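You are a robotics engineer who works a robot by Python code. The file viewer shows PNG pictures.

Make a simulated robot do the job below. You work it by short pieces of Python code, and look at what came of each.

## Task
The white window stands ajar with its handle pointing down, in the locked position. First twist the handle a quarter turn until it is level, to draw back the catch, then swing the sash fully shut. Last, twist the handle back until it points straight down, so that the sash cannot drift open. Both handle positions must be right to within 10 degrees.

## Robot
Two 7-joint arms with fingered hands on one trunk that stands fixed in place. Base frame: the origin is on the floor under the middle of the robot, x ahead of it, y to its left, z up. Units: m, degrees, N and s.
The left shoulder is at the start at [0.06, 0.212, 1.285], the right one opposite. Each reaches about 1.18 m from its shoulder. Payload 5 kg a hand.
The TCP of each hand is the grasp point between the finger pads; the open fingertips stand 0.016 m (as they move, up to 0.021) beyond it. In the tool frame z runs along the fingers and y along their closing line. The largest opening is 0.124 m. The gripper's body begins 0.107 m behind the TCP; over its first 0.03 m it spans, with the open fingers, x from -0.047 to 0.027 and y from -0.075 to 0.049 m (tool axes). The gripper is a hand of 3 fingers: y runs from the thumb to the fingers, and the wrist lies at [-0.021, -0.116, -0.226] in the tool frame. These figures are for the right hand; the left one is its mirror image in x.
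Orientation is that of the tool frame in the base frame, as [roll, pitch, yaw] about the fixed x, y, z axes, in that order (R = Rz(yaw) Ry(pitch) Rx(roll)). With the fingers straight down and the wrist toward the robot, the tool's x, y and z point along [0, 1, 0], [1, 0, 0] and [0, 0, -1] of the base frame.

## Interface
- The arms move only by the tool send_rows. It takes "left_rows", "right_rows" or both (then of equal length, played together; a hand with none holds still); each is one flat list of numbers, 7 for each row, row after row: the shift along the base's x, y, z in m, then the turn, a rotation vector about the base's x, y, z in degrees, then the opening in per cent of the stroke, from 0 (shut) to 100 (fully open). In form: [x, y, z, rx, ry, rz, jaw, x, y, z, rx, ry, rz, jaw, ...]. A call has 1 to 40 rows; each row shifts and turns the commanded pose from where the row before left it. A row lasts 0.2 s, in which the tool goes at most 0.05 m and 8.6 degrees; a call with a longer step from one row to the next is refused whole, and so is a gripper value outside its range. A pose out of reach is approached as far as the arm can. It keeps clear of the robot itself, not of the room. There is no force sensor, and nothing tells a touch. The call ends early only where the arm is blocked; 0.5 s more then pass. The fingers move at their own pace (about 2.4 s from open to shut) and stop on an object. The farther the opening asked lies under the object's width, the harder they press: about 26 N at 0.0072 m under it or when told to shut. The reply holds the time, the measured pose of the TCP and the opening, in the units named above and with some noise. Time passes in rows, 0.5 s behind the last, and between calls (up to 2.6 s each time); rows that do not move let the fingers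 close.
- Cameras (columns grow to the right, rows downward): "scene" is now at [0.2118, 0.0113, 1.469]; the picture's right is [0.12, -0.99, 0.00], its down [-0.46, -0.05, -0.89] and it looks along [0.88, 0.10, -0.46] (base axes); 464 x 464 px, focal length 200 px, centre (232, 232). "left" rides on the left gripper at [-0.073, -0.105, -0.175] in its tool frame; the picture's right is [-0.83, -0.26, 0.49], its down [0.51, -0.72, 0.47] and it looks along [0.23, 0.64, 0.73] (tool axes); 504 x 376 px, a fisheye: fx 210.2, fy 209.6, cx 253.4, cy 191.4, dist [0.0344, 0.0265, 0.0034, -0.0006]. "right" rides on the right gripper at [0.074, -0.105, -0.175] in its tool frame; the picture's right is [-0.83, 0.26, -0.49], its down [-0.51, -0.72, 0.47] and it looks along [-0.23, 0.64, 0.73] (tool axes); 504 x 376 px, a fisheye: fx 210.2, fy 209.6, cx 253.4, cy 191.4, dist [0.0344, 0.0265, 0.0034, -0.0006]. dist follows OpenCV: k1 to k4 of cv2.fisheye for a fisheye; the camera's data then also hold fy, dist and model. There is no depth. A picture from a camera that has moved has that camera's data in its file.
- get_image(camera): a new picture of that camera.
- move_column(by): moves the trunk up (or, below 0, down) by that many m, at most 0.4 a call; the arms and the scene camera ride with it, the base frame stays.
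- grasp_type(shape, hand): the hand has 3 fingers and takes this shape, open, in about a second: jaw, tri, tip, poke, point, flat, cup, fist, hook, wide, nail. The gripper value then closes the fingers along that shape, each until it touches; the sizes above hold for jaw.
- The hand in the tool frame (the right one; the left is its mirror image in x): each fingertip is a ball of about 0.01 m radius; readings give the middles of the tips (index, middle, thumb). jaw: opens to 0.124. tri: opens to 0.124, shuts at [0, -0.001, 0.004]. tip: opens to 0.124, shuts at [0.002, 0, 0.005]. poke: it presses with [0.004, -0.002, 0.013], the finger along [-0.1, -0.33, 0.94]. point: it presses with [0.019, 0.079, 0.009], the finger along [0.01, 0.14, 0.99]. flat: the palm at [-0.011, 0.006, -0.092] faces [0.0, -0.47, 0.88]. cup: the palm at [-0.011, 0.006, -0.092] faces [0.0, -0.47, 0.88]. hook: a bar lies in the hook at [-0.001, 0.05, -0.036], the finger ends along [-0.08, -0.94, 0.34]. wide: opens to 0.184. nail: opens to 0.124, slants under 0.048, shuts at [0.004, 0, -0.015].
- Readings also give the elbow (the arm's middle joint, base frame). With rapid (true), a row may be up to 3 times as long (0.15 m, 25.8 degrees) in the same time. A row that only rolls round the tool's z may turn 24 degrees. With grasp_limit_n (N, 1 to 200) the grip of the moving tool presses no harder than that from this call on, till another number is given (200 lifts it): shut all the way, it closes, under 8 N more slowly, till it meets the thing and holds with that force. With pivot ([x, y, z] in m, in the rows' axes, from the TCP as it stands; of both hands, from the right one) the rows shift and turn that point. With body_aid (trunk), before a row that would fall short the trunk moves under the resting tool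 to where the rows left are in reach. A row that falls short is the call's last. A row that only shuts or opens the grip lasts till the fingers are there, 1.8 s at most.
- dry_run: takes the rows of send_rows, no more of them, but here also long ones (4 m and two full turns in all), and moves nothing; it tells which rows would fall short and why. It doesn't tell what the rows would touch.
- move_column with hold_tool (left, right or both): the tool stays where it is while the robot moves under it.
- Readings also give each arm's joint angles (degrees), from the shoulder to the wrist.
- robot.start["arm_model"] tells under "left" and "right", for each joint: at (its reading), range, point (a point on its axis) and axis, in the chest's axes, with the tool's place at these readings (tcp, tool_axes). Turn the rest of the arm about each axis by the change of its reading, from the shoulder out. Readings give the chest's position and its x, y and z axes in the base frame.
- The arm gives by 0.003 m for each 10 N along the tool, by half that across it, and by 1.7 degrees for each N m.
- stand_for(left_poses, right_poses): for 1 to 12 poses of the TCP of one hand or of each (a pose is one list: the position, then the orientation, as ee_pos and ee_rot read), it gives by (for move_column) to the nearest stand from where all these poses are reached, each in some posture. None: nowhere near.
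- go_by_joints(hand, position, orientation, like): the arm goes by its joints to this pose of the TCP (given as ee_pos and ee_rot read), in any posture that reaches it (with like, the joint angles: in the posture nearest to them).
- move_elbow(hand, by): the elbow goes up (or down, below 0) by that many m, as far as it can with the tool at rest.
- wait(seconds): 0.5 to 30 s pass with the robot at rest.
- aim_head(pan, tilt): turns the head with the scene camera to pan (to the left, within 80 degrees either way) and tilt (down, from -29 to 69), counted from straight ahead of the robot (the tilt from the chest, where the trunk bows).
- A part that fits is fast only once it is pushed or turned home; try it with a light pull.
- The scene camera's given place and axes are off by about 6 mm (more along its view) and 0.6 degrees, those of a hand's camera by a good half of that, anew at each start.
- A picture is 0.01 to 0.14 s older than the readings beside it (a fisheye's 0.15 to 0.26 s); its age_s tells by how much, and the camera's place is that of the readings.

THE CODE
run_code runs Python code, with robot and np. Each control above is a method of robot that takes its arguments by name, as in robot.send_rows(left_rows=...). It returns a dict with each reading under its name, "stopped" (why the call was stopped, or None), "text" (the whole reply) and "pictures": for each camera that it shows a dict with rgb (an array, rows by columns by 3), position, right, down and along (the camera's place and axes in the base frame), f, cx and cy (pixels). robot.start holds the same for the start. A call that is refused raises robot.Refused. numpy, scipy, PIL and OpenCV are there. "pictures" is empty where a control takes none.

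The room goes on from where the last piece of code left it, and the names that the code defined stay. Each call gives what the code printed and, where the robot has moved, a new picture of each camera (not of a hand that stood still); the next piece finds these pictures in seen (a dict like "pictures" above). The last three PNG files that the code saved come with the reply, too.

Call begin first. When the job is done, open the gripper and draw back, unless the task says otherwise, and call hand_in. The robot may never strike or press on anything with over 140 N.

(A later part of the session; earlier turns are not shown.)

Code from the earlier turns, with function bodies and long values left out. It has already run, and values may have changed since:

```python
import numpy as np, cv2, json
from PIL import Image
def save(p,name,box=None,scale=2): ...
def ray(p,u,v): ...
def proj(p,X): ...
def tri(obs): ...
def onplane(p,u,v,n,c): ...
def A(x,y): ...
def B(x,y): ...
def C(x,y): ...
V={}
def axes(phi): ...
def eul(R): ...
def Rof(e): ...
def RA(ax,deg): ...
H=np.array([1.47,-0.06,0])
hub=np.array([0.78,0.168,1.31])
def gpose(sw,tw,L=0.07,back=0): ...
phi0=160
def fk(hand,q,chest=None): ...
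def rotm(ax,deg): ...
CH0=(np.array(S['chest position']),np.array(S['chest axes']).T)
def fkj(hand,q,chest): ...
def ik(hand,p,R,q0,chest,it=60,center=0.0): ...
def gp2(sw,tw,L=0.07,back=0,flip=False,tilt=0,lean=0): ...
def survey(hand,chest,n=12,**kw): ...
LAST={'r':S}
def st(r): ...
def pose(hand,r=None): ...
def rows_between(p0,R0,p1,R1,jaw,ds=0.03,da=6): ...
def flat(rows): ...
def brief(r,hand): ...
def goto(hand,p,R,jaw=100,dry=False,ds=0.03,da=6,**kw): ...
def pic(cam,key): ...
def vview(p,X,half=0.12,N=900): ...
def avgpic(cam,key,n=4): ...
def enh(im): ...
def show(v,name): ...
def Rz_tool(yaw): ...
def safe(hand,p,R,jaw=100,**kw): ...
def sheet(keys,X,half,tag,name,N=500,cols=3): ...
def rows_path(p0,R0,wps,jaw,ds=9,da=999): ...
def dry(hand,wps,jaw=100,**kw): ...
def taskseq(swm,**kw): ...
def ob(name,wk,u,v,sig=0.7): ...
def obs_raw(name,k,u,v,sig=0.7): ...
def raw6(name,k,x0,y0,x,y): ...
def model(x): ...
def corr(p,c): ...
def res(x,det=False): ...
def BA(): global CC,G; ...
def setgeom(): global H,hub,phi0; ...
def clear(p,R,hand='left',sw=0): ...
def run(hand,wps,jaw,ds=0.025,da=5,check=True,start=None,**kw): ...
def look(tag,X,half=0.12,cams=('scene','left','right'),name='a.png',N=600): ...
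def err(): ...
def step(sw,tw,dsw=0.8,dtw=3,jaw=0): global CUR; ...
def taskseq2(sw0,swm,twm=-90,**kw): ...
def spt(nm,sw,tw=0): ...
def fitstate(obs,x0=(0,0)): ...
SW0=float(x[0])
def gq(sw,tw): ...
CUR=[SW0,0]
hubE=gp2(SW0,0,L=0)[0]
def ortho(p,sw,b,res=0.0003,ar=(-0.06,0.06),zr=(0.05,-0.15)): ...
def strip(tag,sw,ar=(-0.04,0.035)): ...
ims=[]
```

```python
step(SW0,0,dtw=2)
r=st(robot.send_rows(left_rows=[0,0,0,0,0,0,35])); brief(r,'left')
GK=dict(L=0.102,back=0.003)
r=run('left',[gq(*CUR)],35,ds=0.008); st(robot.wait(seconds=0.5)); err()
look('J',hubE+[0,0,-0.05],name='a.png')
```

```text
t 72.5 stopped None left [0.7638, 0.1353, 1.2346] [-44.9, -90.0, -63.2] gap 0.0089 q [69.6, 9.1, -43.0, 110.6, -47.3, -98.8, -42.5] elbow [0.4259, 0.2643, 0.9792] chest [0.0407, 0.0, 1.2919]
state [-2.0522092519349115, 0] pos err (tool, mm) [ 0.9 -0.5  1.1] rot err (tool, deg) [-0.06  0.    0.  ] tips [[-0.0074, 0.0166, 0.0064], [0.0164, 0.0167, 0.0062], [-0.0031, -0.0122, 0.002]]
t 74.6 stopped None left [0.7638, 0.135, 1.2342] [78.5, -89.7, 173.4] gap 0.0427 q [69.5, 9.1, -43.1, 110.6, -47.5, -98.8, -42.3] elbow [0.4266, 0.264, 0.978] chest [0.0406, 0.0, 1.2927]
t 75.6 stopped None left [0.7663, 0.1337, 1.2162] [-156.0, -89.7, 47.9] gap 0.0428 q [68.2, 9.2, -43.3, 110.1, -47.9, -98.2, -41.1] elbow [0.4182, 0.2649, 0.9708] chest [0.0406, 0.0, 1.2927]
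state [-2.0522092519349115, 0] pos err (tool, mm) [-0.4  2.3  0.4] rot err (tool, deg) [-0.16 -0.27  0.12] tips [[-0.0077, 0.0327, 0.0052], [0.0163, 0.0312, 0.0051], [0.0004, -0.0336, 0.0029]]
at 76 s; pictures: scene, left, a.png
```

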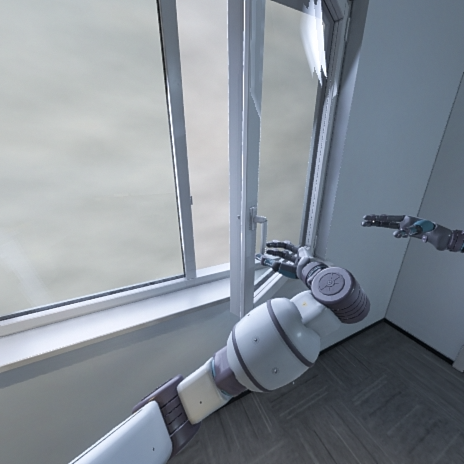

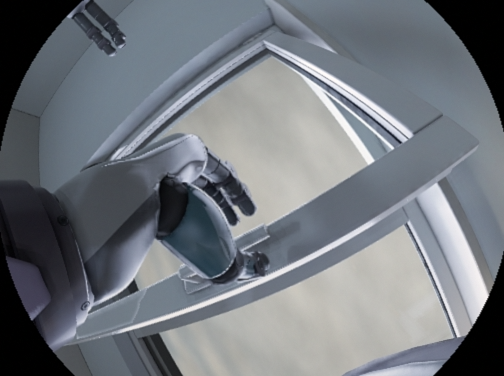

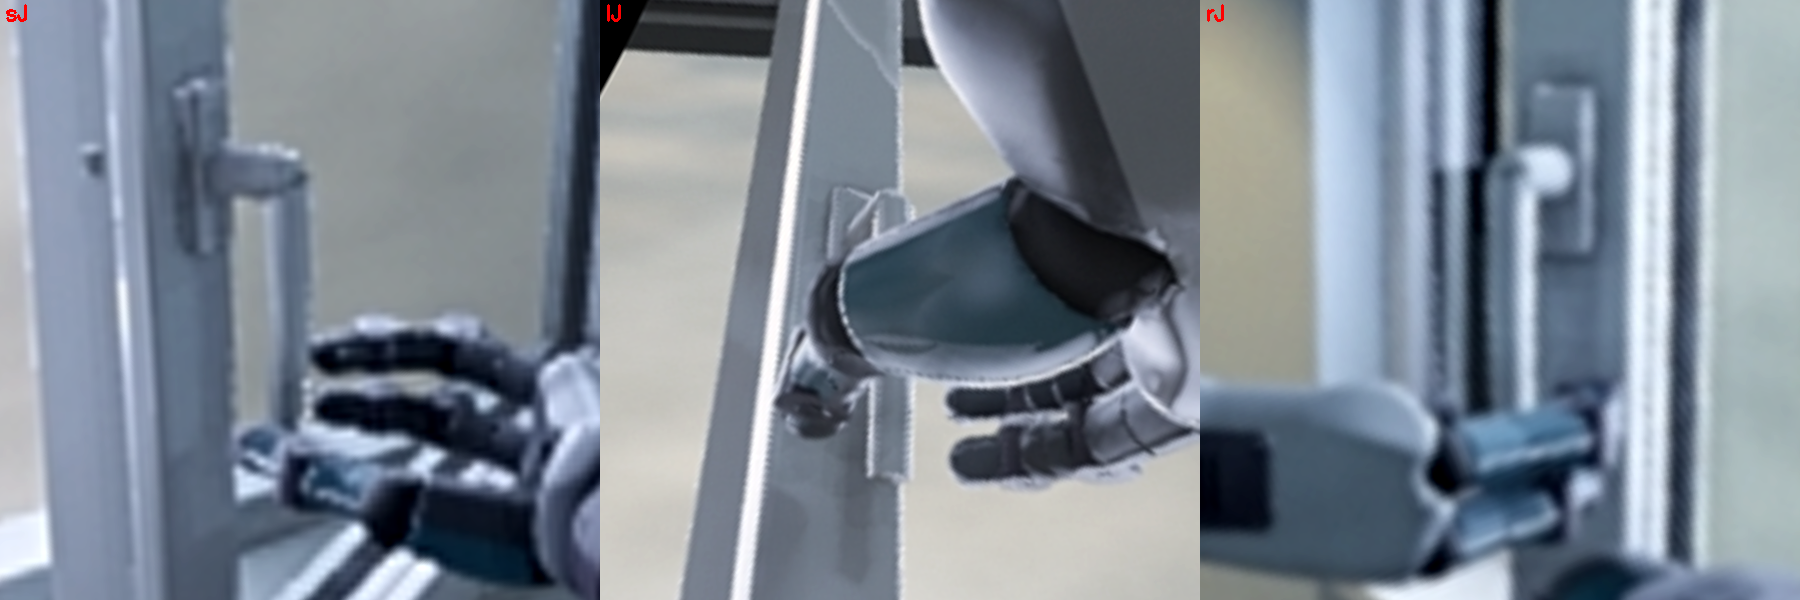

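```python
x=fitstate([('ltop','sJ',301,178),('catch','sJ',92,158),('tip','lJ',289,477),('pTR','rJ',388,87),('pTL','lJ',236,189)])
SW0=float(x[0]); GK=dict(L=0.10,back=0.001); CUR=[SW0,0]
r=run('left',[gq(*CUR)],35,ds=0.004); st(robot.wait(seconds=0.5)); err()
r=st(robot.send_rows(left_rows=[0,0,0,0,0,0,0]*2)); brief(r,'left'); err()
hubE=gp2(SW0,0,L=0)[0]
look('K',hubE+[0,0,-0.05],name='a.png')
```

```text
sw,tw [-1.659  -0.4143] res [-2.1  1.7 -0.4  2.5 -1.1  6.9 -5.4 -2.4  0.3 -2.9 -0. ]
t 76.8 stopped None left [0.7639, 0.1413, 1.2172] [-88.0, -89.5, -20.1] gap 0.0428 q [68.1, 9.9, -43.0, 110.7, -47.5, -98.1, -41.8] elbow [0.4156, 0.2724, 0.9675] chest [0.0405, 0.0002, 1.2927]
state [-1.6590157164118626, 0] pos err (tool, mm) [-1.4 -2.  -0.2] rot err (tool, deg) [0.33 0.02 0.5 ] tips [[-0.0077, 0.0327, 0.0052], [0.0163, 0.0312, 0.0051], [0.0004, -0.0336, 0.0029]]
t 79.5 stopped None left [0.7641, 0.1414, 1.2177] [-88.3, -89.4, -19.8] gap 0.0143 q [68.1, 9.9, -43.0, 110.7, -47.5, -98.1, -41.8] elbow [0.4156, 0.2724, 0.9675] chest [0.0406, 0.0, 1.2927]
state [-1.6590157164118626, 0] pos err (tool, mm) [-0.8 -1.9 -0. ] rot err (tool, deg) [0.33 0.02 0.6 ] tips [[-0.0066, 0.0166, 0.0042], [0.0143, 0.0177, 0.0045], [-0.0007, -0.0143, 0.003]]
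at 80 s; pictures: scene, left, a.png
```

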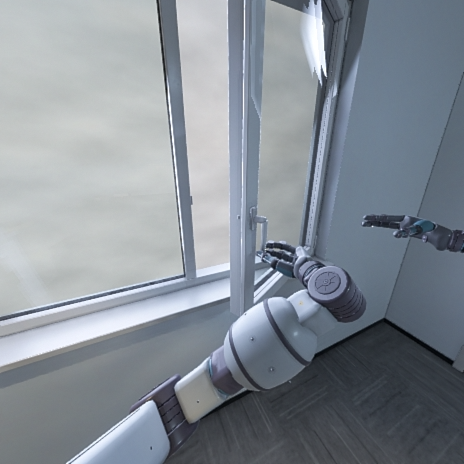

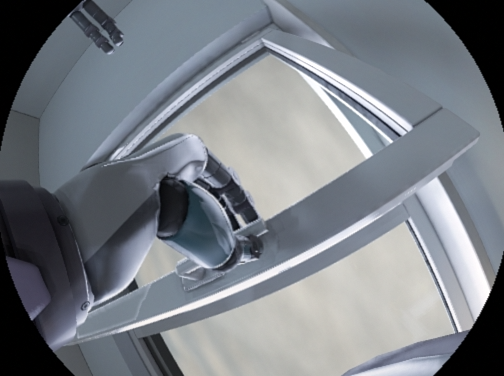

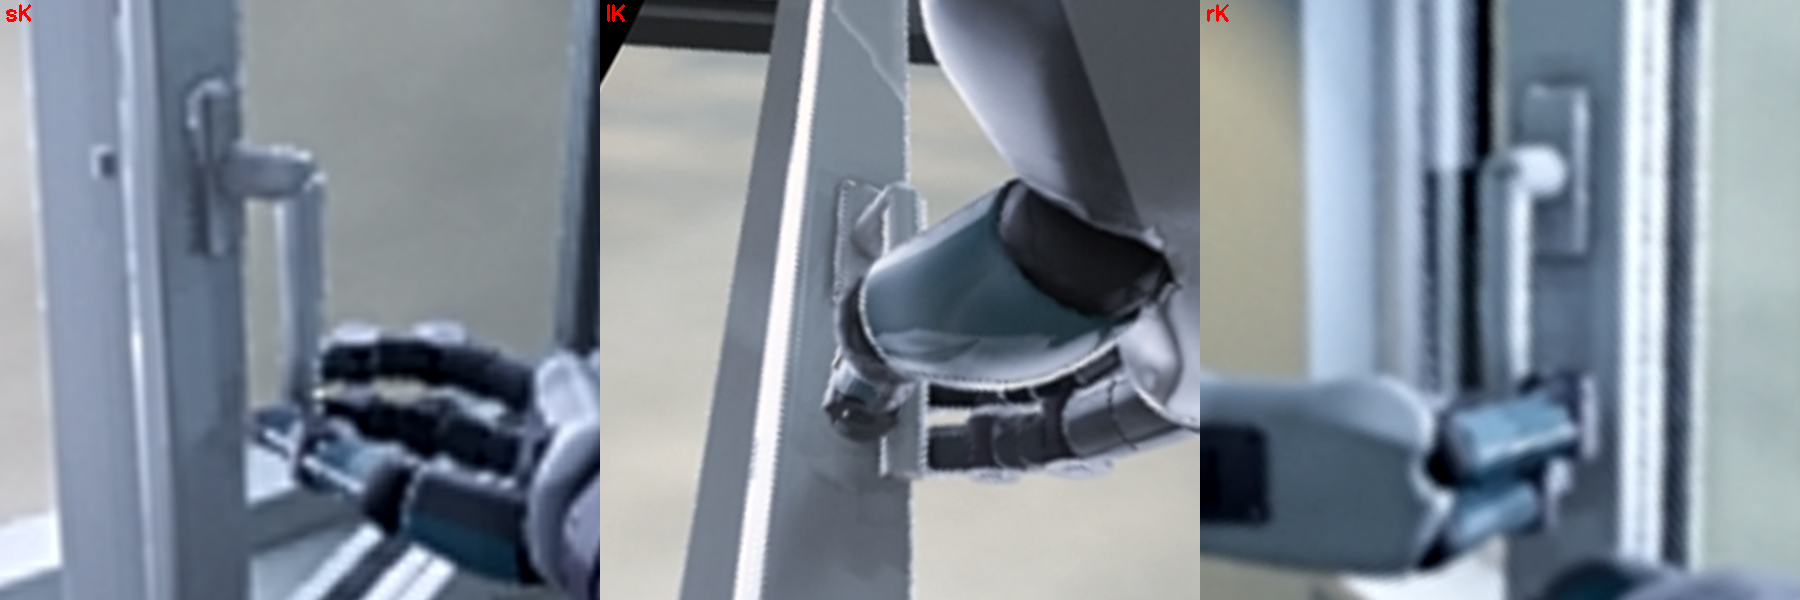

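```python
ims=[]
for tw in (3,5,6.5,8,9.5,11):
    step(SW0,tw,dtw=0.8); ims.append(strip('q%g'%tw,SW0))
    p,R=pose('left'); pm,Rm=gq(*CUR); e=Rm.T@(p-pm)
    if abs(e[1])>0.0095 or LAST['r']['left_fingertips'][0][1]<0.007: break
Image.fromarray(np.hstack(ims)).save('a.png')
look('L',hubE+[0,0,-0.05],name='b.png')
```

```text
t 80.6 stopped None left [0.7657, 0.1416, 1.2183] [86.5, -87.6, 165.7] gap 0.0135 q [67.8, 9.9, -43.3, 110.1, -49.3, -96.8, -38.9] elbow [0.4142, 0.2691, 0.9679] chest [0.0395, -0.0001, 1.2921]
state [-1.6590157164118626, 3] pos err (tool, mm) [-0.  -5.5  0.7] rot err (tool, deg) [0.63 0.18 0.61] tips [[-0.0078, 0.0162, 0.004], [0.0143, 0.0177, 0.0045], [0.0, -0.0142, 0.0035]]
t 82.0 stopped None left [0.7683, 0.1402, 1.2193] [90.8, -85.4, 161.4] gap 0.0125 q [67.7, 9.8, -43.3, 109.8, -50.3, -95.9, -36.9] elbow [0.4134, 0.2679, 0.9673] chest [0.0396, 0.0006, 1.2926]
state [-1.6590157164118626, 5] pos err (tool, mm) [ 1.  -6.1  0.2] rot err (tool, deg) [ 0.63 -0.01  0.4 ] tips [[-0.0089, 0.0145, 0.0043], [0.0152, 0.0163, 0.0038], [-0.0002, -0.0175, 0.0048]]
t 83.5 stopped None left [0.7699, 0.1398, 1.2198] [89.7, -83.8, 162.8] gap 0.0124 q [68.0, 10.1, -43.8, 109.3, -51.0, -95.7, -35.1] elbow [0.4144, 0.2703, 0.9658] chest [0.0395, 0.0005, 1.2921]
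state [-1.6590157164118626, 6.5] pos err (tool, mm) [ 1.5 -7.   0.2] rot err (tool, deg) [0.83 0.04 0.2 ] tips [[-0.0097, 0.0113, 0.0028], [0.0148, 0.0148, 0.0039], [0.0, -0.0185, 0.004]]
t 84.7 stopped None left [0.7709, 0.1394, 1.219] [90.2, -82.1, 162.1] gap 0.0125 q [67.9, 10.3, -44.0, 109.2, -51.7, -94.8, -33.3] elbow [0.4124, 0.2722, 0.9664] chest [0.04, 0.0, 1.2926]
state [-1.6590157164118626, 8] pos err (tool, mm) [ 0.7 -8.5  0.2] rot err (tool, deg) [0.73 0.07 0.1 ] tips [[-0.0087, 0.01, 0.0028], [0.015, 0.0141, 0.0036], [-0.0006, -0.0208, 0.0035]]
t 85.9 stopped None left [0.772, 0.1394, 1.2204] [92.0, -81.0, 160.1] gap 0.0127 q [67.8, 10.2, -43.9, 109.0, -52.2, -94.4, -32.1] elbow [0.4142, 0.2738, 0.9652] chest [0.0382, 0.0004, 1.2926]
state [-1.6590157164118626, 9.5] pos err (tool, mm) [ 2.2 -9.9  0.5] rot err (tool, deg) [ 0.55 -0.23  0.5 ] tips [[-0.0078, 0.0075, 0.0019], [0.0153, 0.0133, 0.0028], [0.0005, -0.0224, 0.005]]
at 86 s; pictures: scene, left, a.png, b.png
```

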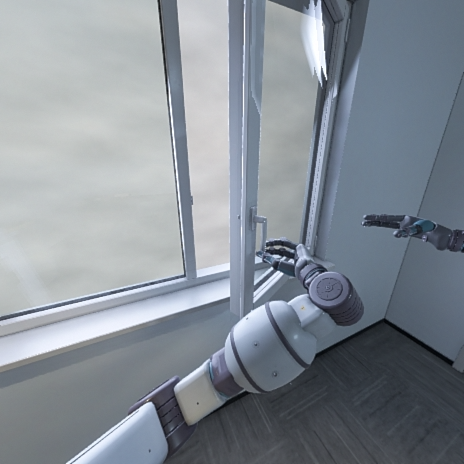

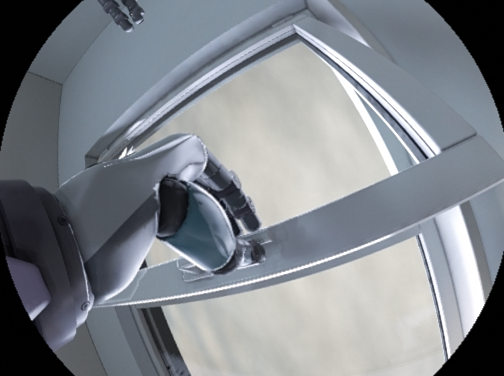

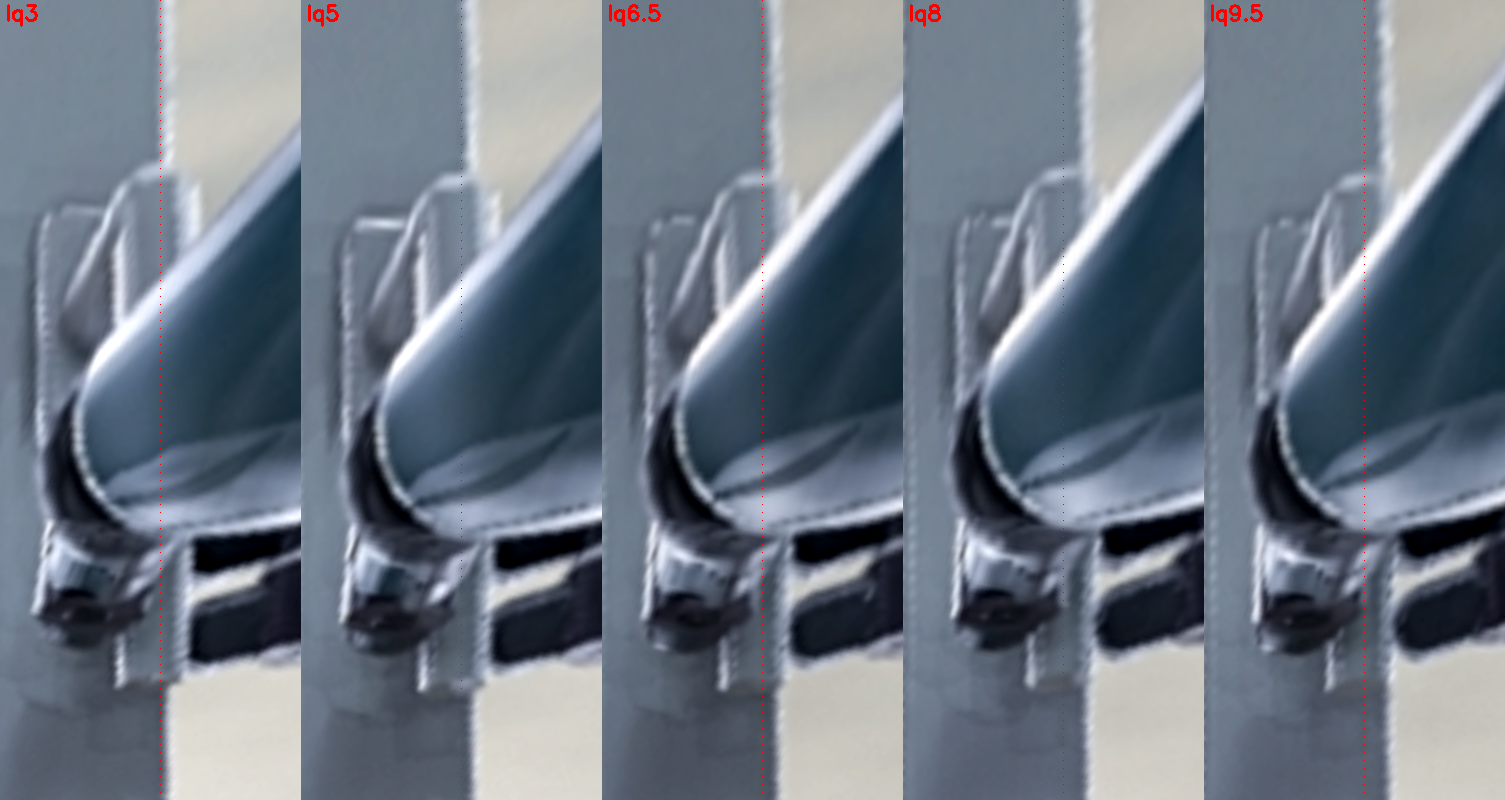

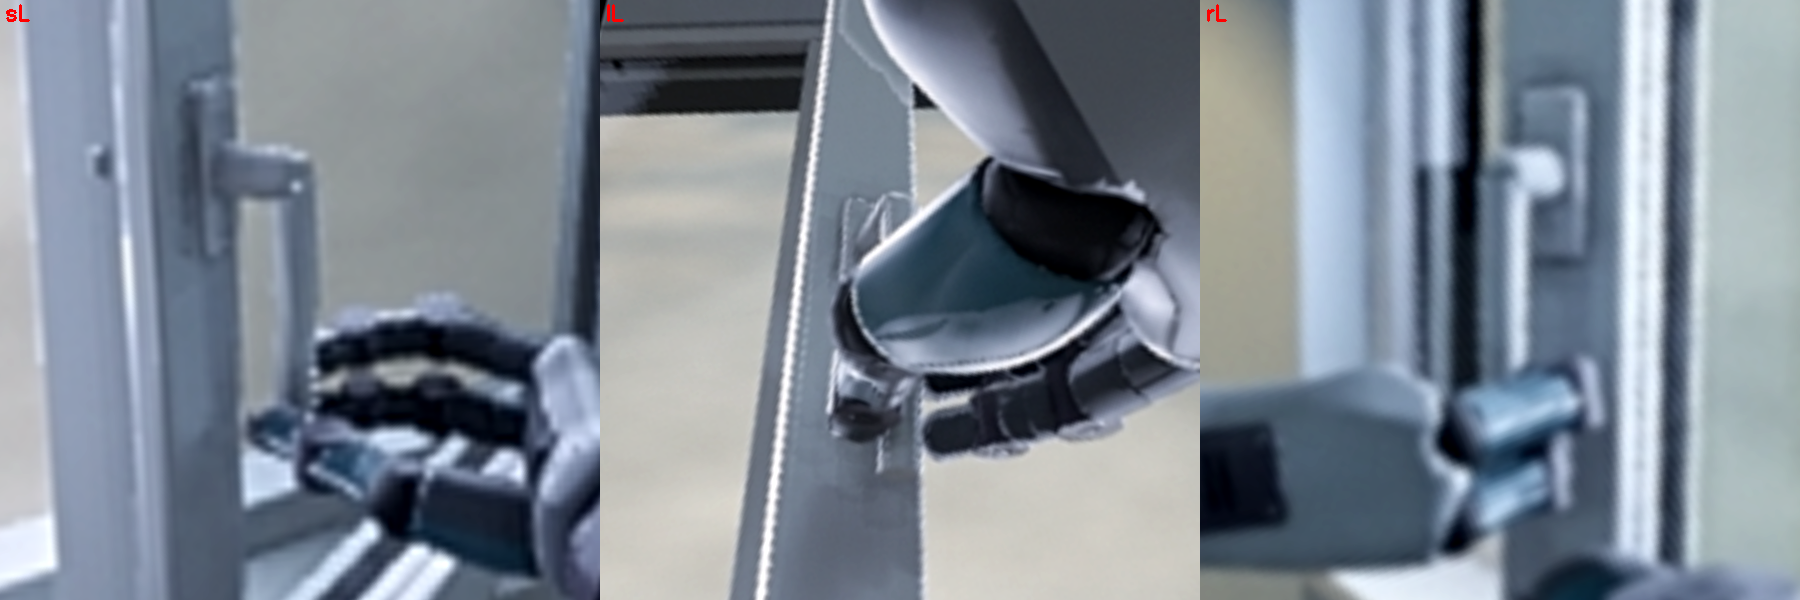

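```python
step(SW0,0,dtw=1.6)
ims=[]
for tw in (-2,-4,-5.5,-7,-8.5):
    step(SW0,tw,dtw=0.8); ims.append(strip('m%g'%tw,SW0))
    p,R=pose('left'); pm,Rm=gq(*CUR); e=Rm.T@(p-pm)
    if abs(e[1])>0.006: break
Image.fromarray(np.hstack(ims)).save('a.png')
look('M',hubE+[0,0,-0.05],name='b.png')
```

```text
t 88.1 stopped None left [0.7646, 0.1398, 1.2191] [-58.9, -89.7, -49.2] gap 0.0137 q [68.3, 9.8, -43.0, 110.7, -47.5, -98.0, -41.6] elbow [0.4203, 0.2697, 0.967] chest [0.0429, -0.0015, 1.2937]
state [-1.6590157164118626, 0] pos err (tool, mm) [ 0.5 -1.  -1.4] rot err (tool, deg) [0.33 0.15 0.26] tips [[-0.007, 0.015, 0.0029], [0.0148, 0.0159, 0.0037], [0.0003, -0.0137, 0.0033]]
t 90.3 stopped None left [0.7605, 0.1428, 1.2191] [-87.0, -87.8, -21.1] gap 0.0 q [68.4, 9.8, -42.9, 111.2, -46.8, -99.2, -43.6] elbow [0.4203, 0.2697, 0.967] chest [0.0409, 0.0009, 1.2915]
state [-1.6590157164118626, -2] pos err (tool, mm) [ 0.3 -2.  -0.1] rot err (tool, deg) [0.33 0.1  0.2 ] tips [[-0.0077, 0.0071, 0.0046], [0.0156, 0.0034, 0.0032], [0.0013, -0.0038, 0.0024]]
t 92.4 stopped None left [0.7579, 0.1442, 1.2176] [-90.6, -85.7, -17.5] gap 0.0 q [68.4, 9.9, -42.5, 111.9, -45.7, -100.2, -45.7] elbow [0.4169, 0.2683, 0.9696] chest [0.0411, 0.0006, 1.2915]
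state [-1.6590157164118626, -4] pos err (tool, mm) [-1.2 -1.6  0.7] rot err (tool, deg) [0.43 0.03 0.3 ] tips [[-0.0089, 0.0067, 0.0038], [0.0156, 0.0034, 0.0032], [-0.0003, -0.0037, 0.0017]]
t 93.7 stopped None left [0.7545, 0.1446, 1.2197] [-86.9, -84.2, -21.2] gap 0.0 q [68.5, 9.9, -42.5, 112.2, -45.3, -101.0, -47.3] elbow [0.4179, 0.2726, 0.9707] chest [0.0411, 0.0006, 1.2915]
state [-1.6590157164118626, -5.5] pos err (tool, mm) [ 0.4 -2.4 -0.1] rot err (tool, deg) [0.34 0.18 0.3 ] tips [[-0.0089, 0.0067, 0.0038], [0.0156, 0.0034, 0.0032], [-0.0003, -0.0037, 0.0017]]
t 94.8 stopped None left [0.7513, 0.1457, 1.2185] [-90.4, -82.6, -17.7] gap 0.0 q [68.6, 9.7, -42.1, 112.6, -44.4, -102.0, -48.9] elbow [0.4199, 0.2699, 0.9695] chest [0.0411, 0.0005, 1.2915]
state [-1.6590157164118626, -7] pos err (tool, mm) [-1.4 -3.1 -0. ] rot err (tool, deg) [ 0.33 -0.09  0.4 ] tips [[-0.0089, 0.0067, 0.0038], [0.0156, 0.0034, 0.0032], [-0.0003, -0.0037, 0.0017]]
t 96.1 stopped None left [0.751, 0.146, 1.2194] [-89.4, -81.2, -18.9] gap 0.0 q [68.8, 9.7, -42.1, 112.7, -43.9, -102.7, -50.2] elbow [0.418, 0.269, 0.9711] chest [0.0412, 0.0005, 1.2915]
state [-1.6590157164118626, -8.5] pos err (tool, mm) [-0.5 -1.1  0.2] rot err (tool, deg) [0.24 0.09 0.2 ] tips [[-0.0089, 0.0067, 0.0038], [0.0156, 0.0034, 0.0032], [-0.0003, -0.0037, 0.0017]]
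at 97 s; pictures: scene, left, a.png, b.png
```

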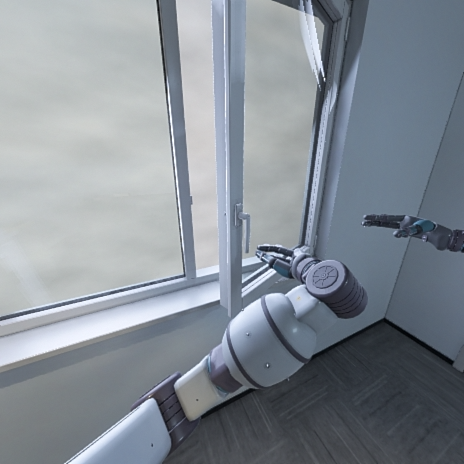

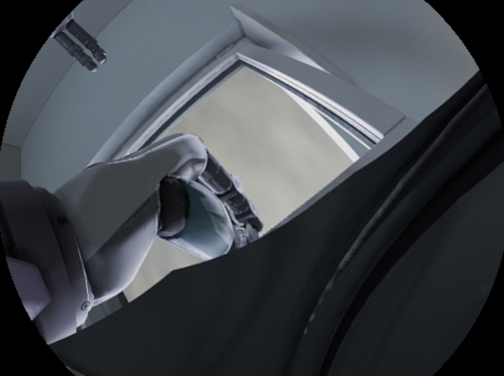

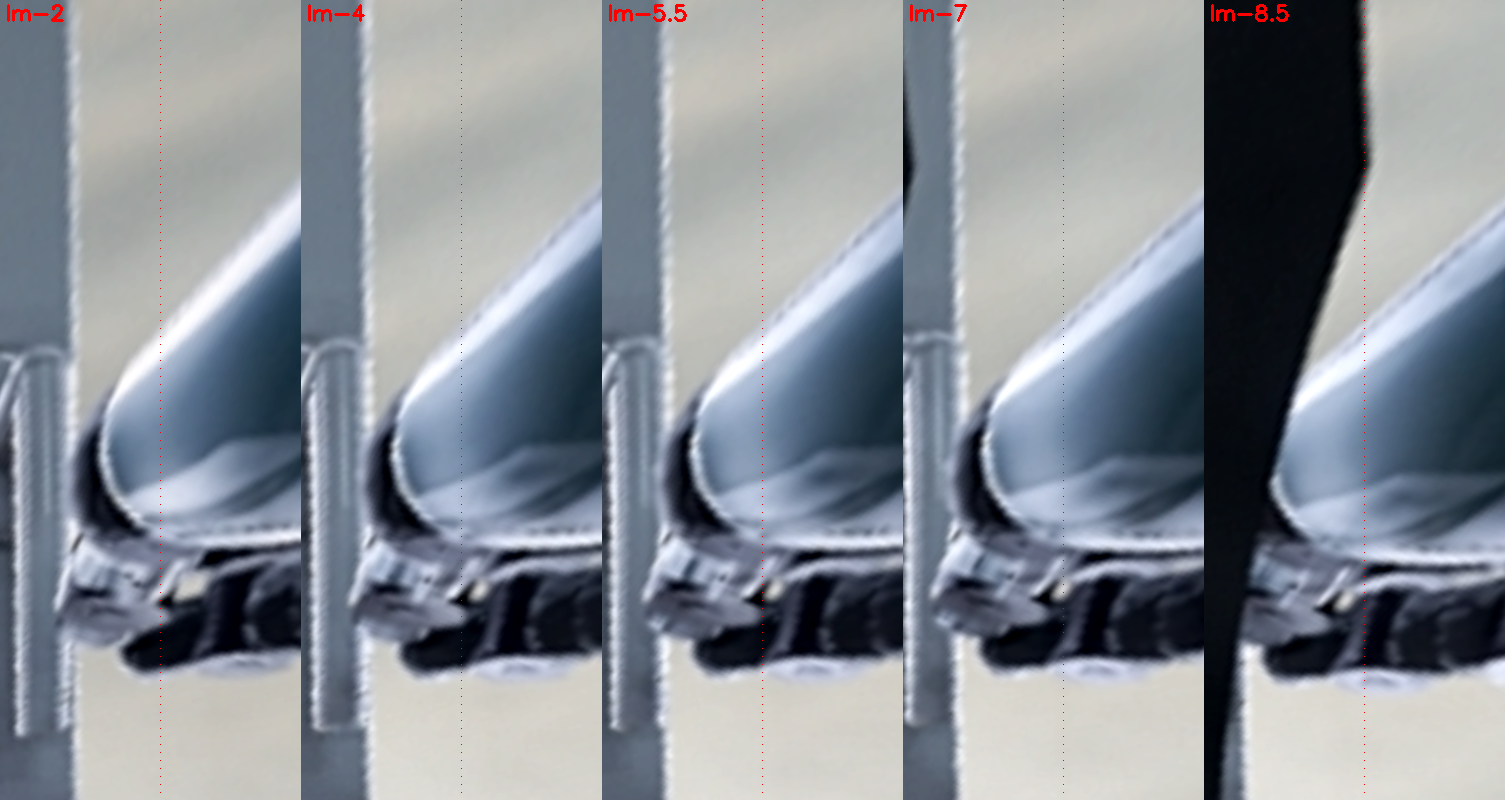

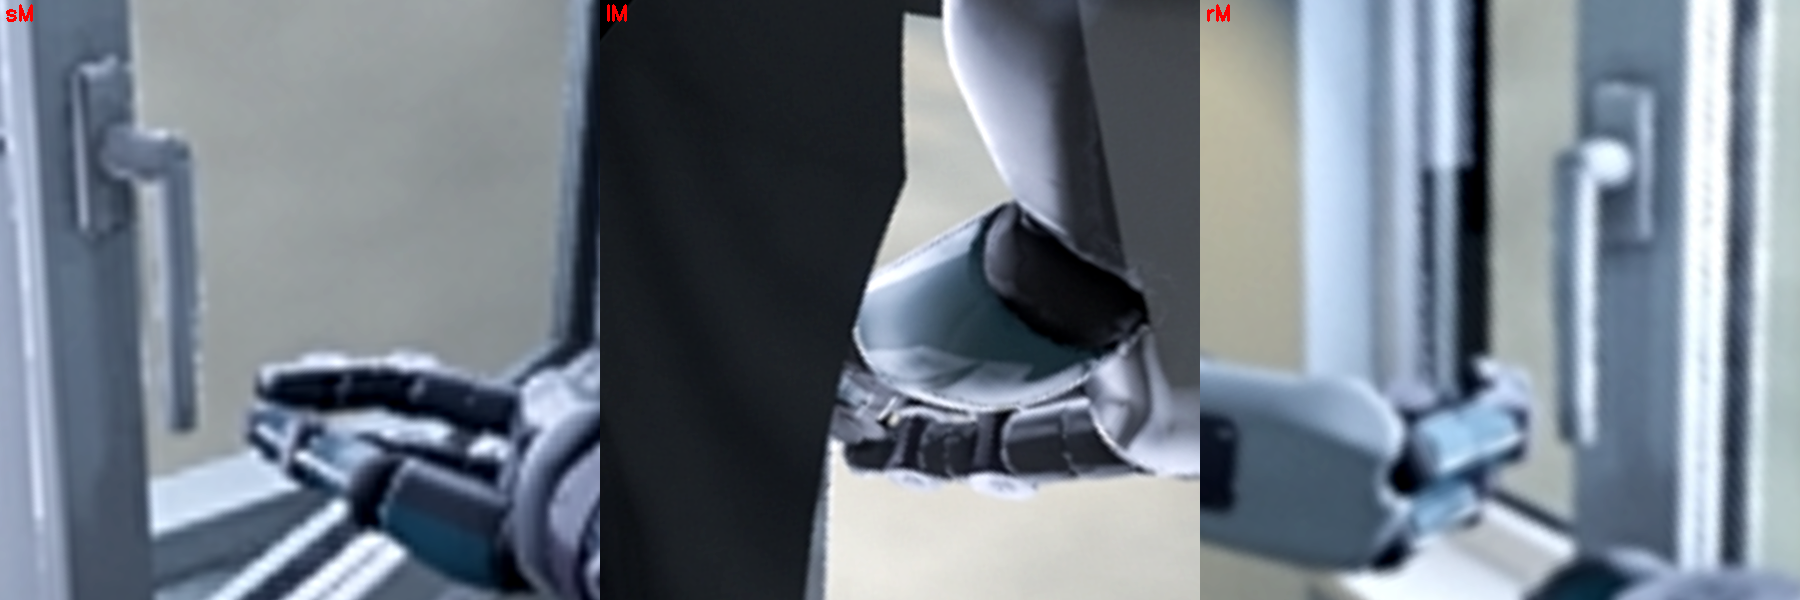

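```python
r=run('left',[gp2(-1.6,0,L=0.1,back=0.02)],0)
Rv=Rz_tool(20)@rotm([0,1,0],35)
ok=None
for p in ([0.66,0.03,1.27],[0.68,0.02,1.25],[0.70,0.02,1.22]):
    t=dry('left',[(np.array(p),Rv)],ds=0.03,da=6); print(p,clear(np.array(p),Rv,sw=3),t[:150])
    if 'every row' in t: ok=run('left',[(np.array(p),Rv)],0); break
st(robot.wait(seconds=0.5))
```

```text
t 97.5 stopped None left [0.7601, 0.1241, 1.2187] [77.7, -89.9, 174.1] gap 0.0 q [68.6, 8.8, -44.3, 110.4, -48.6, -99.1, -41.1] elbow [0.4198, 0.2614, 0.9691] chest [0.0411, 0.0004, 1.2916]
[0.66, 0.03, 1.27] (np.float64(0.125), np.float64(0.454)) 11 rows: every row is in reach
t 100.4 stopped None left [0.6588, 0.0306, 1.2678] [-0.6, -54.8, -159.6] gap 0.0 q [64.1, 36.9, -58.1, 135.1, -46.2, -52.0, -33.1] elbow [0.3374, 0.4766, 0.996] chest [0.0411, 0.0001, 1.2926]
at 101 s; pictures: scene, left
```

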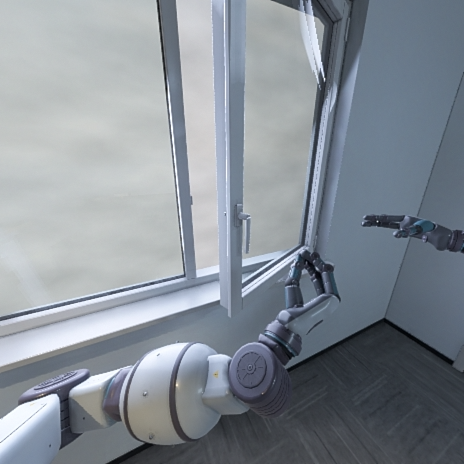

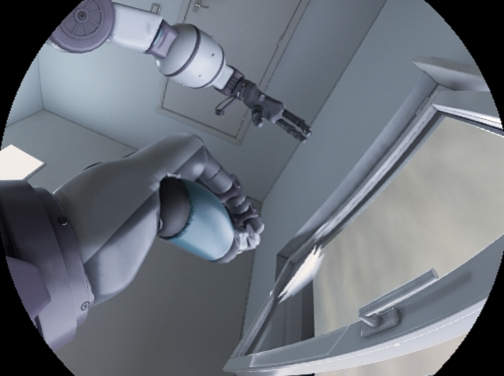

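```python
def samp(p,X):
    d=X-p['position']; c=np.stack([d@p['right'],d@p['down'],d@p['along']],-1)
    if p.get('model')=='fisheye':
        r=np.hypot(c[...,0],c[...,1]); t=np.arctan2(r,c[...,2]); k=p['dist']
        td=t*(1+k[0]*t**2+k[1]*t**4+k[2]*t**6+k[3]*t**8)
        mx=p['cx']+p['f']*td*c[...,0]/r; my=p['cy']+p['fy']*td*c[...,1]/r
    else:
        mx=p['cx']+p['f']*c[...,0]/c[...,2]; my=p['cy']+p['f']*c[...,1]/c[...,2]
    return cv2.remap(p['rgb'],(mx-.5).astype(np.float32),(my-.5).astype(np.float32),cv2.INTER_CUBIC)
def profile(label,x=0.005):
    p,R=pose('left'); c=corr(avgpic('scene','tmp',3),CC['scene']); res=0.0004
    y,z=np.meshgrid(np.arange(-0.09,0.11,res),np.arange(0.04,-0.16,-res))
    im=enh(samp(c,p+x*R[:,0]+y[...,None]*R[:,1]+z[...,None]*R[:,2])).copy()
    for yy in np.arange(-0.08,0.11,0.02):
        for zz in np.arange(0.02,-0.16,-0.02): cv2.circle(im,(int((yy+.09)/res),int((.04-zz)/res)),3 if abs(yy)+abs(zz)<1e-6 else 1,(255,0,0),-1)
    for t in LAST['r']['left_fingertips']: cv2.circle(im,(int((t[1]+.09)/res),int((.04-t[2])/res)),25,(0,255,0),1)
    cv2.putText(im,label,(5,20),cv2.FONT_HERSHEY_SIMPLEX,0.7,(255,0,0),2); print(label,LAST['r']['left_finger_gap'],LAST['r']['left_fingertips']); return im
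def jaw(v,hand='left',n=1,**kw): return st(robot.send_rows(**{hand+'_rows':[0,0,0,0,0,0,v]*n},**kw))
st(robot.aim_head(pan=0,tilt=25))
ims=[profile('jaw0')]
for v in (15,35): jaw(v); ims.append(profile('jaw%d'%v))
st(robot.grasp_type(shape='hook',hand='left')); ims.append(profile('hook100'))
for v in (50,0): jaw(v,n=2); ims.append(profile('hook%d'%v))
Image.fromarray(np.vstack([np.hstack(ims[:3]),np.hstack(ims[3:])])).save('a.png')
```

```text
jaw0 0.0 [[-0.0089, 0.0067, 0.0038], [0.0156, 0.0034, 0.0032], [-0.0003, -0.0037, 0.0017]]
jaw15 0.0178 [[-0.0076, 0.0188, 0.0047], [0.0154, 0.0186, 0.0047], [0.0004, -0.0202, 0.0039]]
jaw35 0.0409 [[-0.0074, 0.0301, 0.0056], [0.016, 0.0309, 0.0045], [0.0008, -0.0318, 0.0035]]
hook100 0.0398 [[-0.0119, 0.045, -0.0178], [0.0141, 0.0514, -0.009], [-0.0614, 0.0615, -0.0529]]
hook50 0.0199 [[-0.0108, 0.0152, -0.04], [0.0137, 0.0161, -0.0342], [-0.0622, 0.0588, -0.0507]]
hook0 0.0 [[-0.0111, 0.0041, -0.0688], [0.0142, 0.0034, -0.0672], [-0.0489, 0.0647, -0.0529]]
at 109 s; pictures: scene, a.png
```

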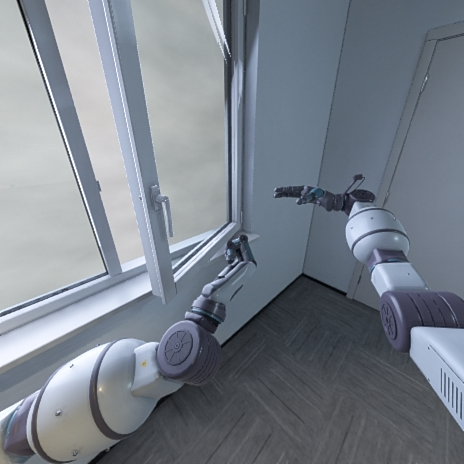

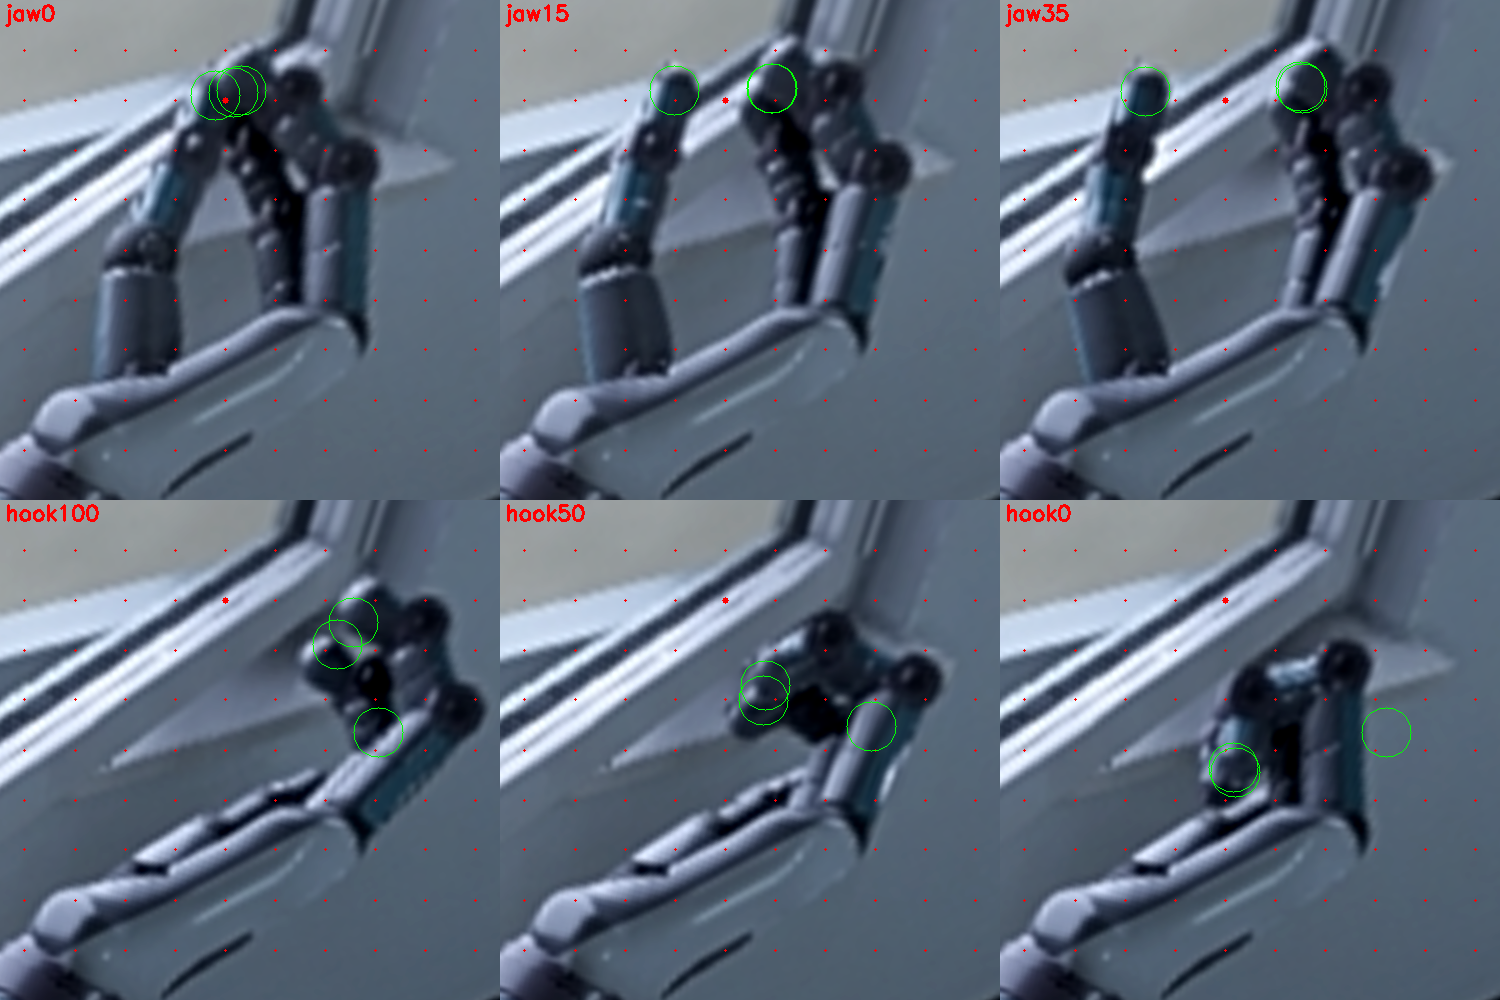

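```python
x=fitstate([('tip','sM',181,433),('pTL','sM',88,68),('pBL','sM',92,238),('pTR','rM',446,86),('pBR','rM',448,240)])
SW0=float(x[0])
def hk(sw,tw,L=0.09,lam=25,back=0,tilt=0,c=(0.025,-0.055),side=0):
    s,n=axes(phi0); R=np.column_stack([[0,0,1],-s,n])@rotm([0,1,0],tilt)@rotm([1,0,0],-lam)
    p=hub+[0,0,-L]-back*n-side*s-R@[0,c[0],c[1]]
    T=RA(n,-tw); R=T@R; p=hub+T@(p-hub)
    Z=RA([0,0,1],-sw); return H+Z@(p-H),Z@R
def seq(f,sw0,swm,twm,**kw):
    t=[(sw0,twm*a/6) for a in range(7)]+[(sw0+(swm-sw0)*k,twm) for k in (.25,.5,.75,1)]+[(swm,twm*a/6) for a in range(5,-1,-1)]
    return [f(*x,**kw) for x in t]
print(hk(SW0,0)[1][:,2])
for lam in (15,25,35):
    for twm in (92,-92):
        print(lam,twm,dry('left',[hk(SW0,0,lam=lam,back=0.1)]+seq(hk,SW0,26.5,twm,lam=lam))[:220])
q=np.array(LAST['r']['left_joint angles'])
for p,R in [hk(SW0,0,back=.1)]+seq(hk,SW0,26,90):
    q,e,m=ik('left',p,R,q,CH0,center=.3); print(np.round(q),round(e,4),fkj('left',q,CH0)[2][3])
```

```text
sw,tw [ 2.702  -0.7803] res [-0.3 -0.5 -5.1  2.6 -0.3 -0.6 -2.  -1.1 -6.3  5.2 -0. ]
[0.7407 0.6718 0.    ]
15 92 18 rows: every row is in reach
15 -92 18 rows: every row is in reach
25 92 18 rows: every row is in reach
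25 -92 18 rows: every row is in reach
35 92 18 rows: every row is in reach
35 -92 18 rows: every row is in reach
[ 69.  31. -45. 126. -16. -80. -35.] 0.0 [0.383  0.44   1.0128]
[ 68.  41. -39. 123.  -9. -70. -33.] 0.0 [0.3453 0.5066 1.0355]
[ 62.  36. -37. 118. -28. -58. -21.] 0.0 [0.3343 0.4764 0.9929]
[ 58.  29. -33. 112. -50. -48.  -4.] 0.0 [0.3304 0.426  0.9511]
[ 57.  21. -29. 104. -77. -43.  19.] 0.0 [0.3374 0.3685 0.926 ]
[ 60.  18. -31.  94. -98. -50.  43.] 0.0001 [0.3641 0.3396 0.9364]
[  66.   15.  -33.   84. -110.  -62.   61.] 0.0 [0.3995 0.3145 0.9617]
[  72.   11.  -34.   74. -117.  -76.   73.] 0.0 [0.4348 0.2813 0.9935]
[  73.   15.  -33.   72. -114.  -73.   83.] 0.0 [0.4346 0.32   1.0051]
[  75.   19.  -33.   67. -112.  -70.   94.] 0.0 [0.4397 0.3499 1.026 ]
[  79.   21.  -35.   58. -112.  -68.  107.] 0.0 [0.4525 0.3677 1.0569]
[  86.   21.  -38.   43. -114.  -68.  123.] 0.0 [0.4765 0.366  1.103 ]
[  81.   29.  -41.   53. -114.  -56.  117.] 0.0 [0.441  0.4223 1.0826]
[  78.   36.  -43.   62. -114.  -44.  111.] 0.0 [0.4049 0.4755 1.0801]
[  77.   44.  -45.   69. -114.  -32.  107.] 0.0 [0.3706 0.5235 1.0928]
[  78.   50.  -48.   75. -114.  -19.  105.] 0.0 [0.3405 0.5643 1.1187]
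[  84.   57.  -55.   79. -116.   -7.  107.] 0.0 [0.3165 0.5995 1.1643]
[ 107.   64.  -86.   82. -114.   -2.  112.] 0.0 [0.3002 0.6271 1.2625]
at 109 s; pictures: scene
```

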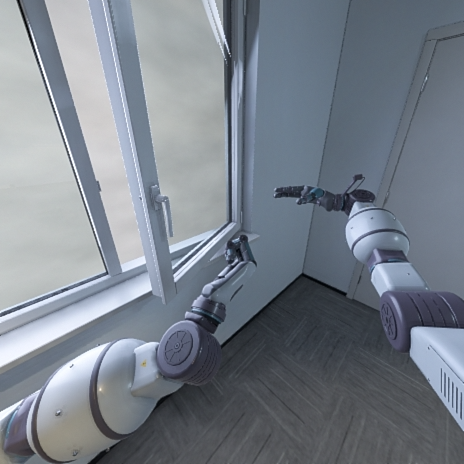

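```python
def sashdist(x,sw):
    s,n=axes(phi0-sw); a=(x-H)@s; b=-(x-H)@n
    return np.hypot(max(a-.768,0),max(b+.007,-.08-b,0))
def armclear(q,sw,chest=CH0):
    p,R,pts,_=fkj('left',q,chest)
    fore=[pts[3]+(pts[5]-pts[3])*t for t in np.linspace(0,1,11)]
    return dict(fore=round(min(sashdist(x,sw) for x in fore),3),wrist=round(sashdist(pts[6],sw),3),cam=round(sashdist(p+R@[-.073,-.105,-.175],sw),3))
for lam in (10,18,25):
    q=np.array(LAST['r']['left_joint angles']); out=[]
    for sw,tw in [(SW0,0),(SW0,30),(SW0,60),(SW0,90),(14,90),(25,90),(25,45),(25,0)]:
        q,e,m=ik('left',*hk(sw,tw,lam=lam),q,CH0,center=.3); out.append(list(map(float,armclear(q,sw).values())))
    print(lam,out)
HK=dict(L=0.09,lam=18)
jaw(100,n=2)
r=run('left',[hk(SW0,0,back=0.10,side=0.015,**HK),hk(SW0,0,back=0.08,side=0.015,**HK)],100)
st(robot.aim_head(pan=20,tilt=20)); st(robot.wait(seconds=0.5))
hubE=gp2(SW0,0,L=0)[0]
look('N',hubE+[0,0,-0.05],name='a.png')
```

```text
10 [[0.235, 0.181, 0.185], [0.207, 0.159, 0.143], [0.18, 0.152, 0.142], [0.166, 0.152, 0.142], [0.189, 0.152, 0.142], [0.189, 0.152, 0.142], [0.194, 0.152, 0.142], [0.235, 0.181, 0.185]]
18 [[0.228, 0.174, 0.178], [0.192, 0.146, 0.123], [0.16, 0.133, 0.12], [0.147, 0.133, 0.12], [0.165, 0.133, 0.12], [0.165, 0.133, 0.12], [0.173, 0.135, 0.12], [0.228, 0.174, 0.178]]
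25 [[0.221, 0.168, 0.171], [0.178, 0.133, 0.106], [0.141, 0.115, 0.1], [0.13, 0.115, 0.1], [0.141, 0.115, 0.1], [0.141, 0.115, 0.1], [0.155, 0.119, 0.1], [0.221, 0.168, 0.171]]
t 113.2 stopped None left [0.7819, 0.173, 1.2296] [157.6, -89.6, 71.7] gap 0.0398 q [69.0, 27.2, -42.7, 122.3, -21.3, -83.9, -36.5] elbow [0.3956, 0.4104, 0.9998] chest [0.0414, -0.0007, 1.2942]
at 115 s; pictures: scene, left, a.png
```

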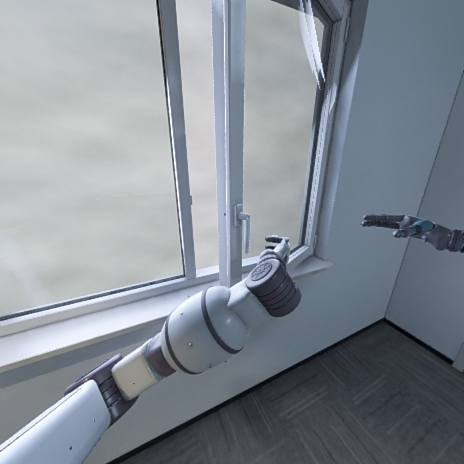

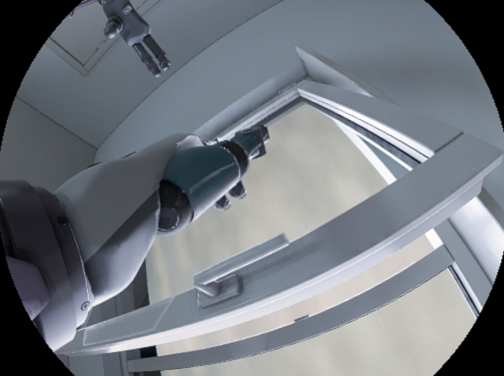

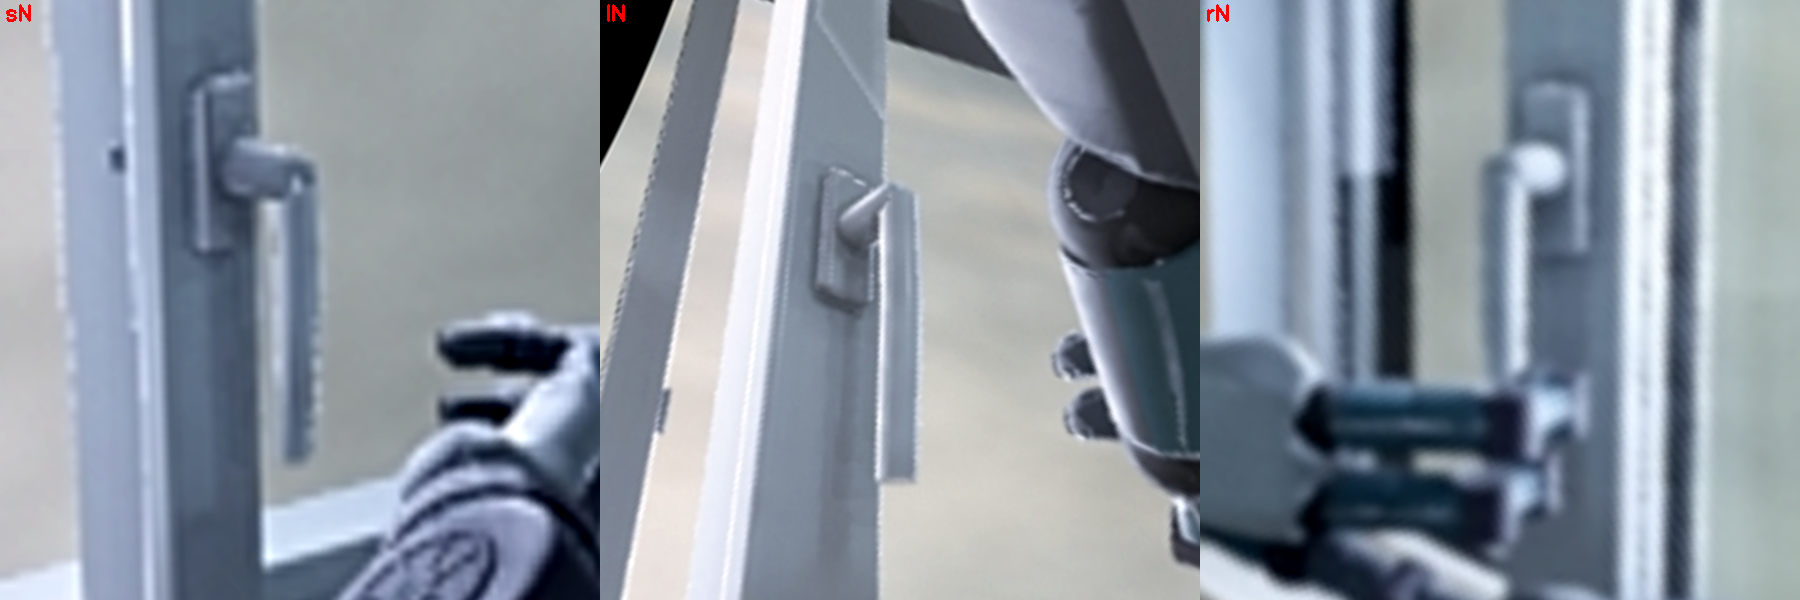

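```python
x=fitstate([('tip','sN',297,463),('pTL','sN',206,84),('pBL','sN',208,251),('pTR','rN',379,88),('tip','lN',297,482),('catch','sN',118,156),('pTL','lN',232,172),('pBL','lN',229,296)])
SW0=float(x[0])
r=run('left',[hk(SW0,0,back=0.02,side=0.012,**HK),hk(SW0,0,back=0.005,side=0.0,**HK)],100,ds=0.008)
st(robot.wait(seconds=0.5))
def gq(sw,tw): return hk(sw,tw,back=0.005,**HK)
CUR=[SW0,0]; err()
look('O',hubE+[0,0,-0.05],name='a.png')
```

```text
sw,tw [ 2.7262 -0.1775] res [-0.5 -2.4 -0.7 -0.3  0.9  5.1 -0.7 -3.1 -0.9  1.5  1.  -2.1 -2.4 -8.9
 -8.2 -7.5 -0. ]
t 117.6 stopped None left [0.7992, 0.2504, 1.2279] [5.1, -89.7, -135.8] gap 0.0398 q [66.7, 35.3, -38.0, 122.2, -15.9, -77.1, -35.1] elbow [0.3632, 0.4705, 1.0144] chest [0.0429, -0.0009, 1.2932]
state [2.7261568045285243, 0] pos err (tool, mm) [-0.7 -0.3  1.6] rot err (tool, deg) [ 0.32  0.3  -0.02] tips [[-0.0123, 0.0426, -0.0196], [0.0137, 0.045, -0.0121], [-0.0619, 0.0586, -0.0507]]
at 118 s; pictures: scene, left, a.png
```

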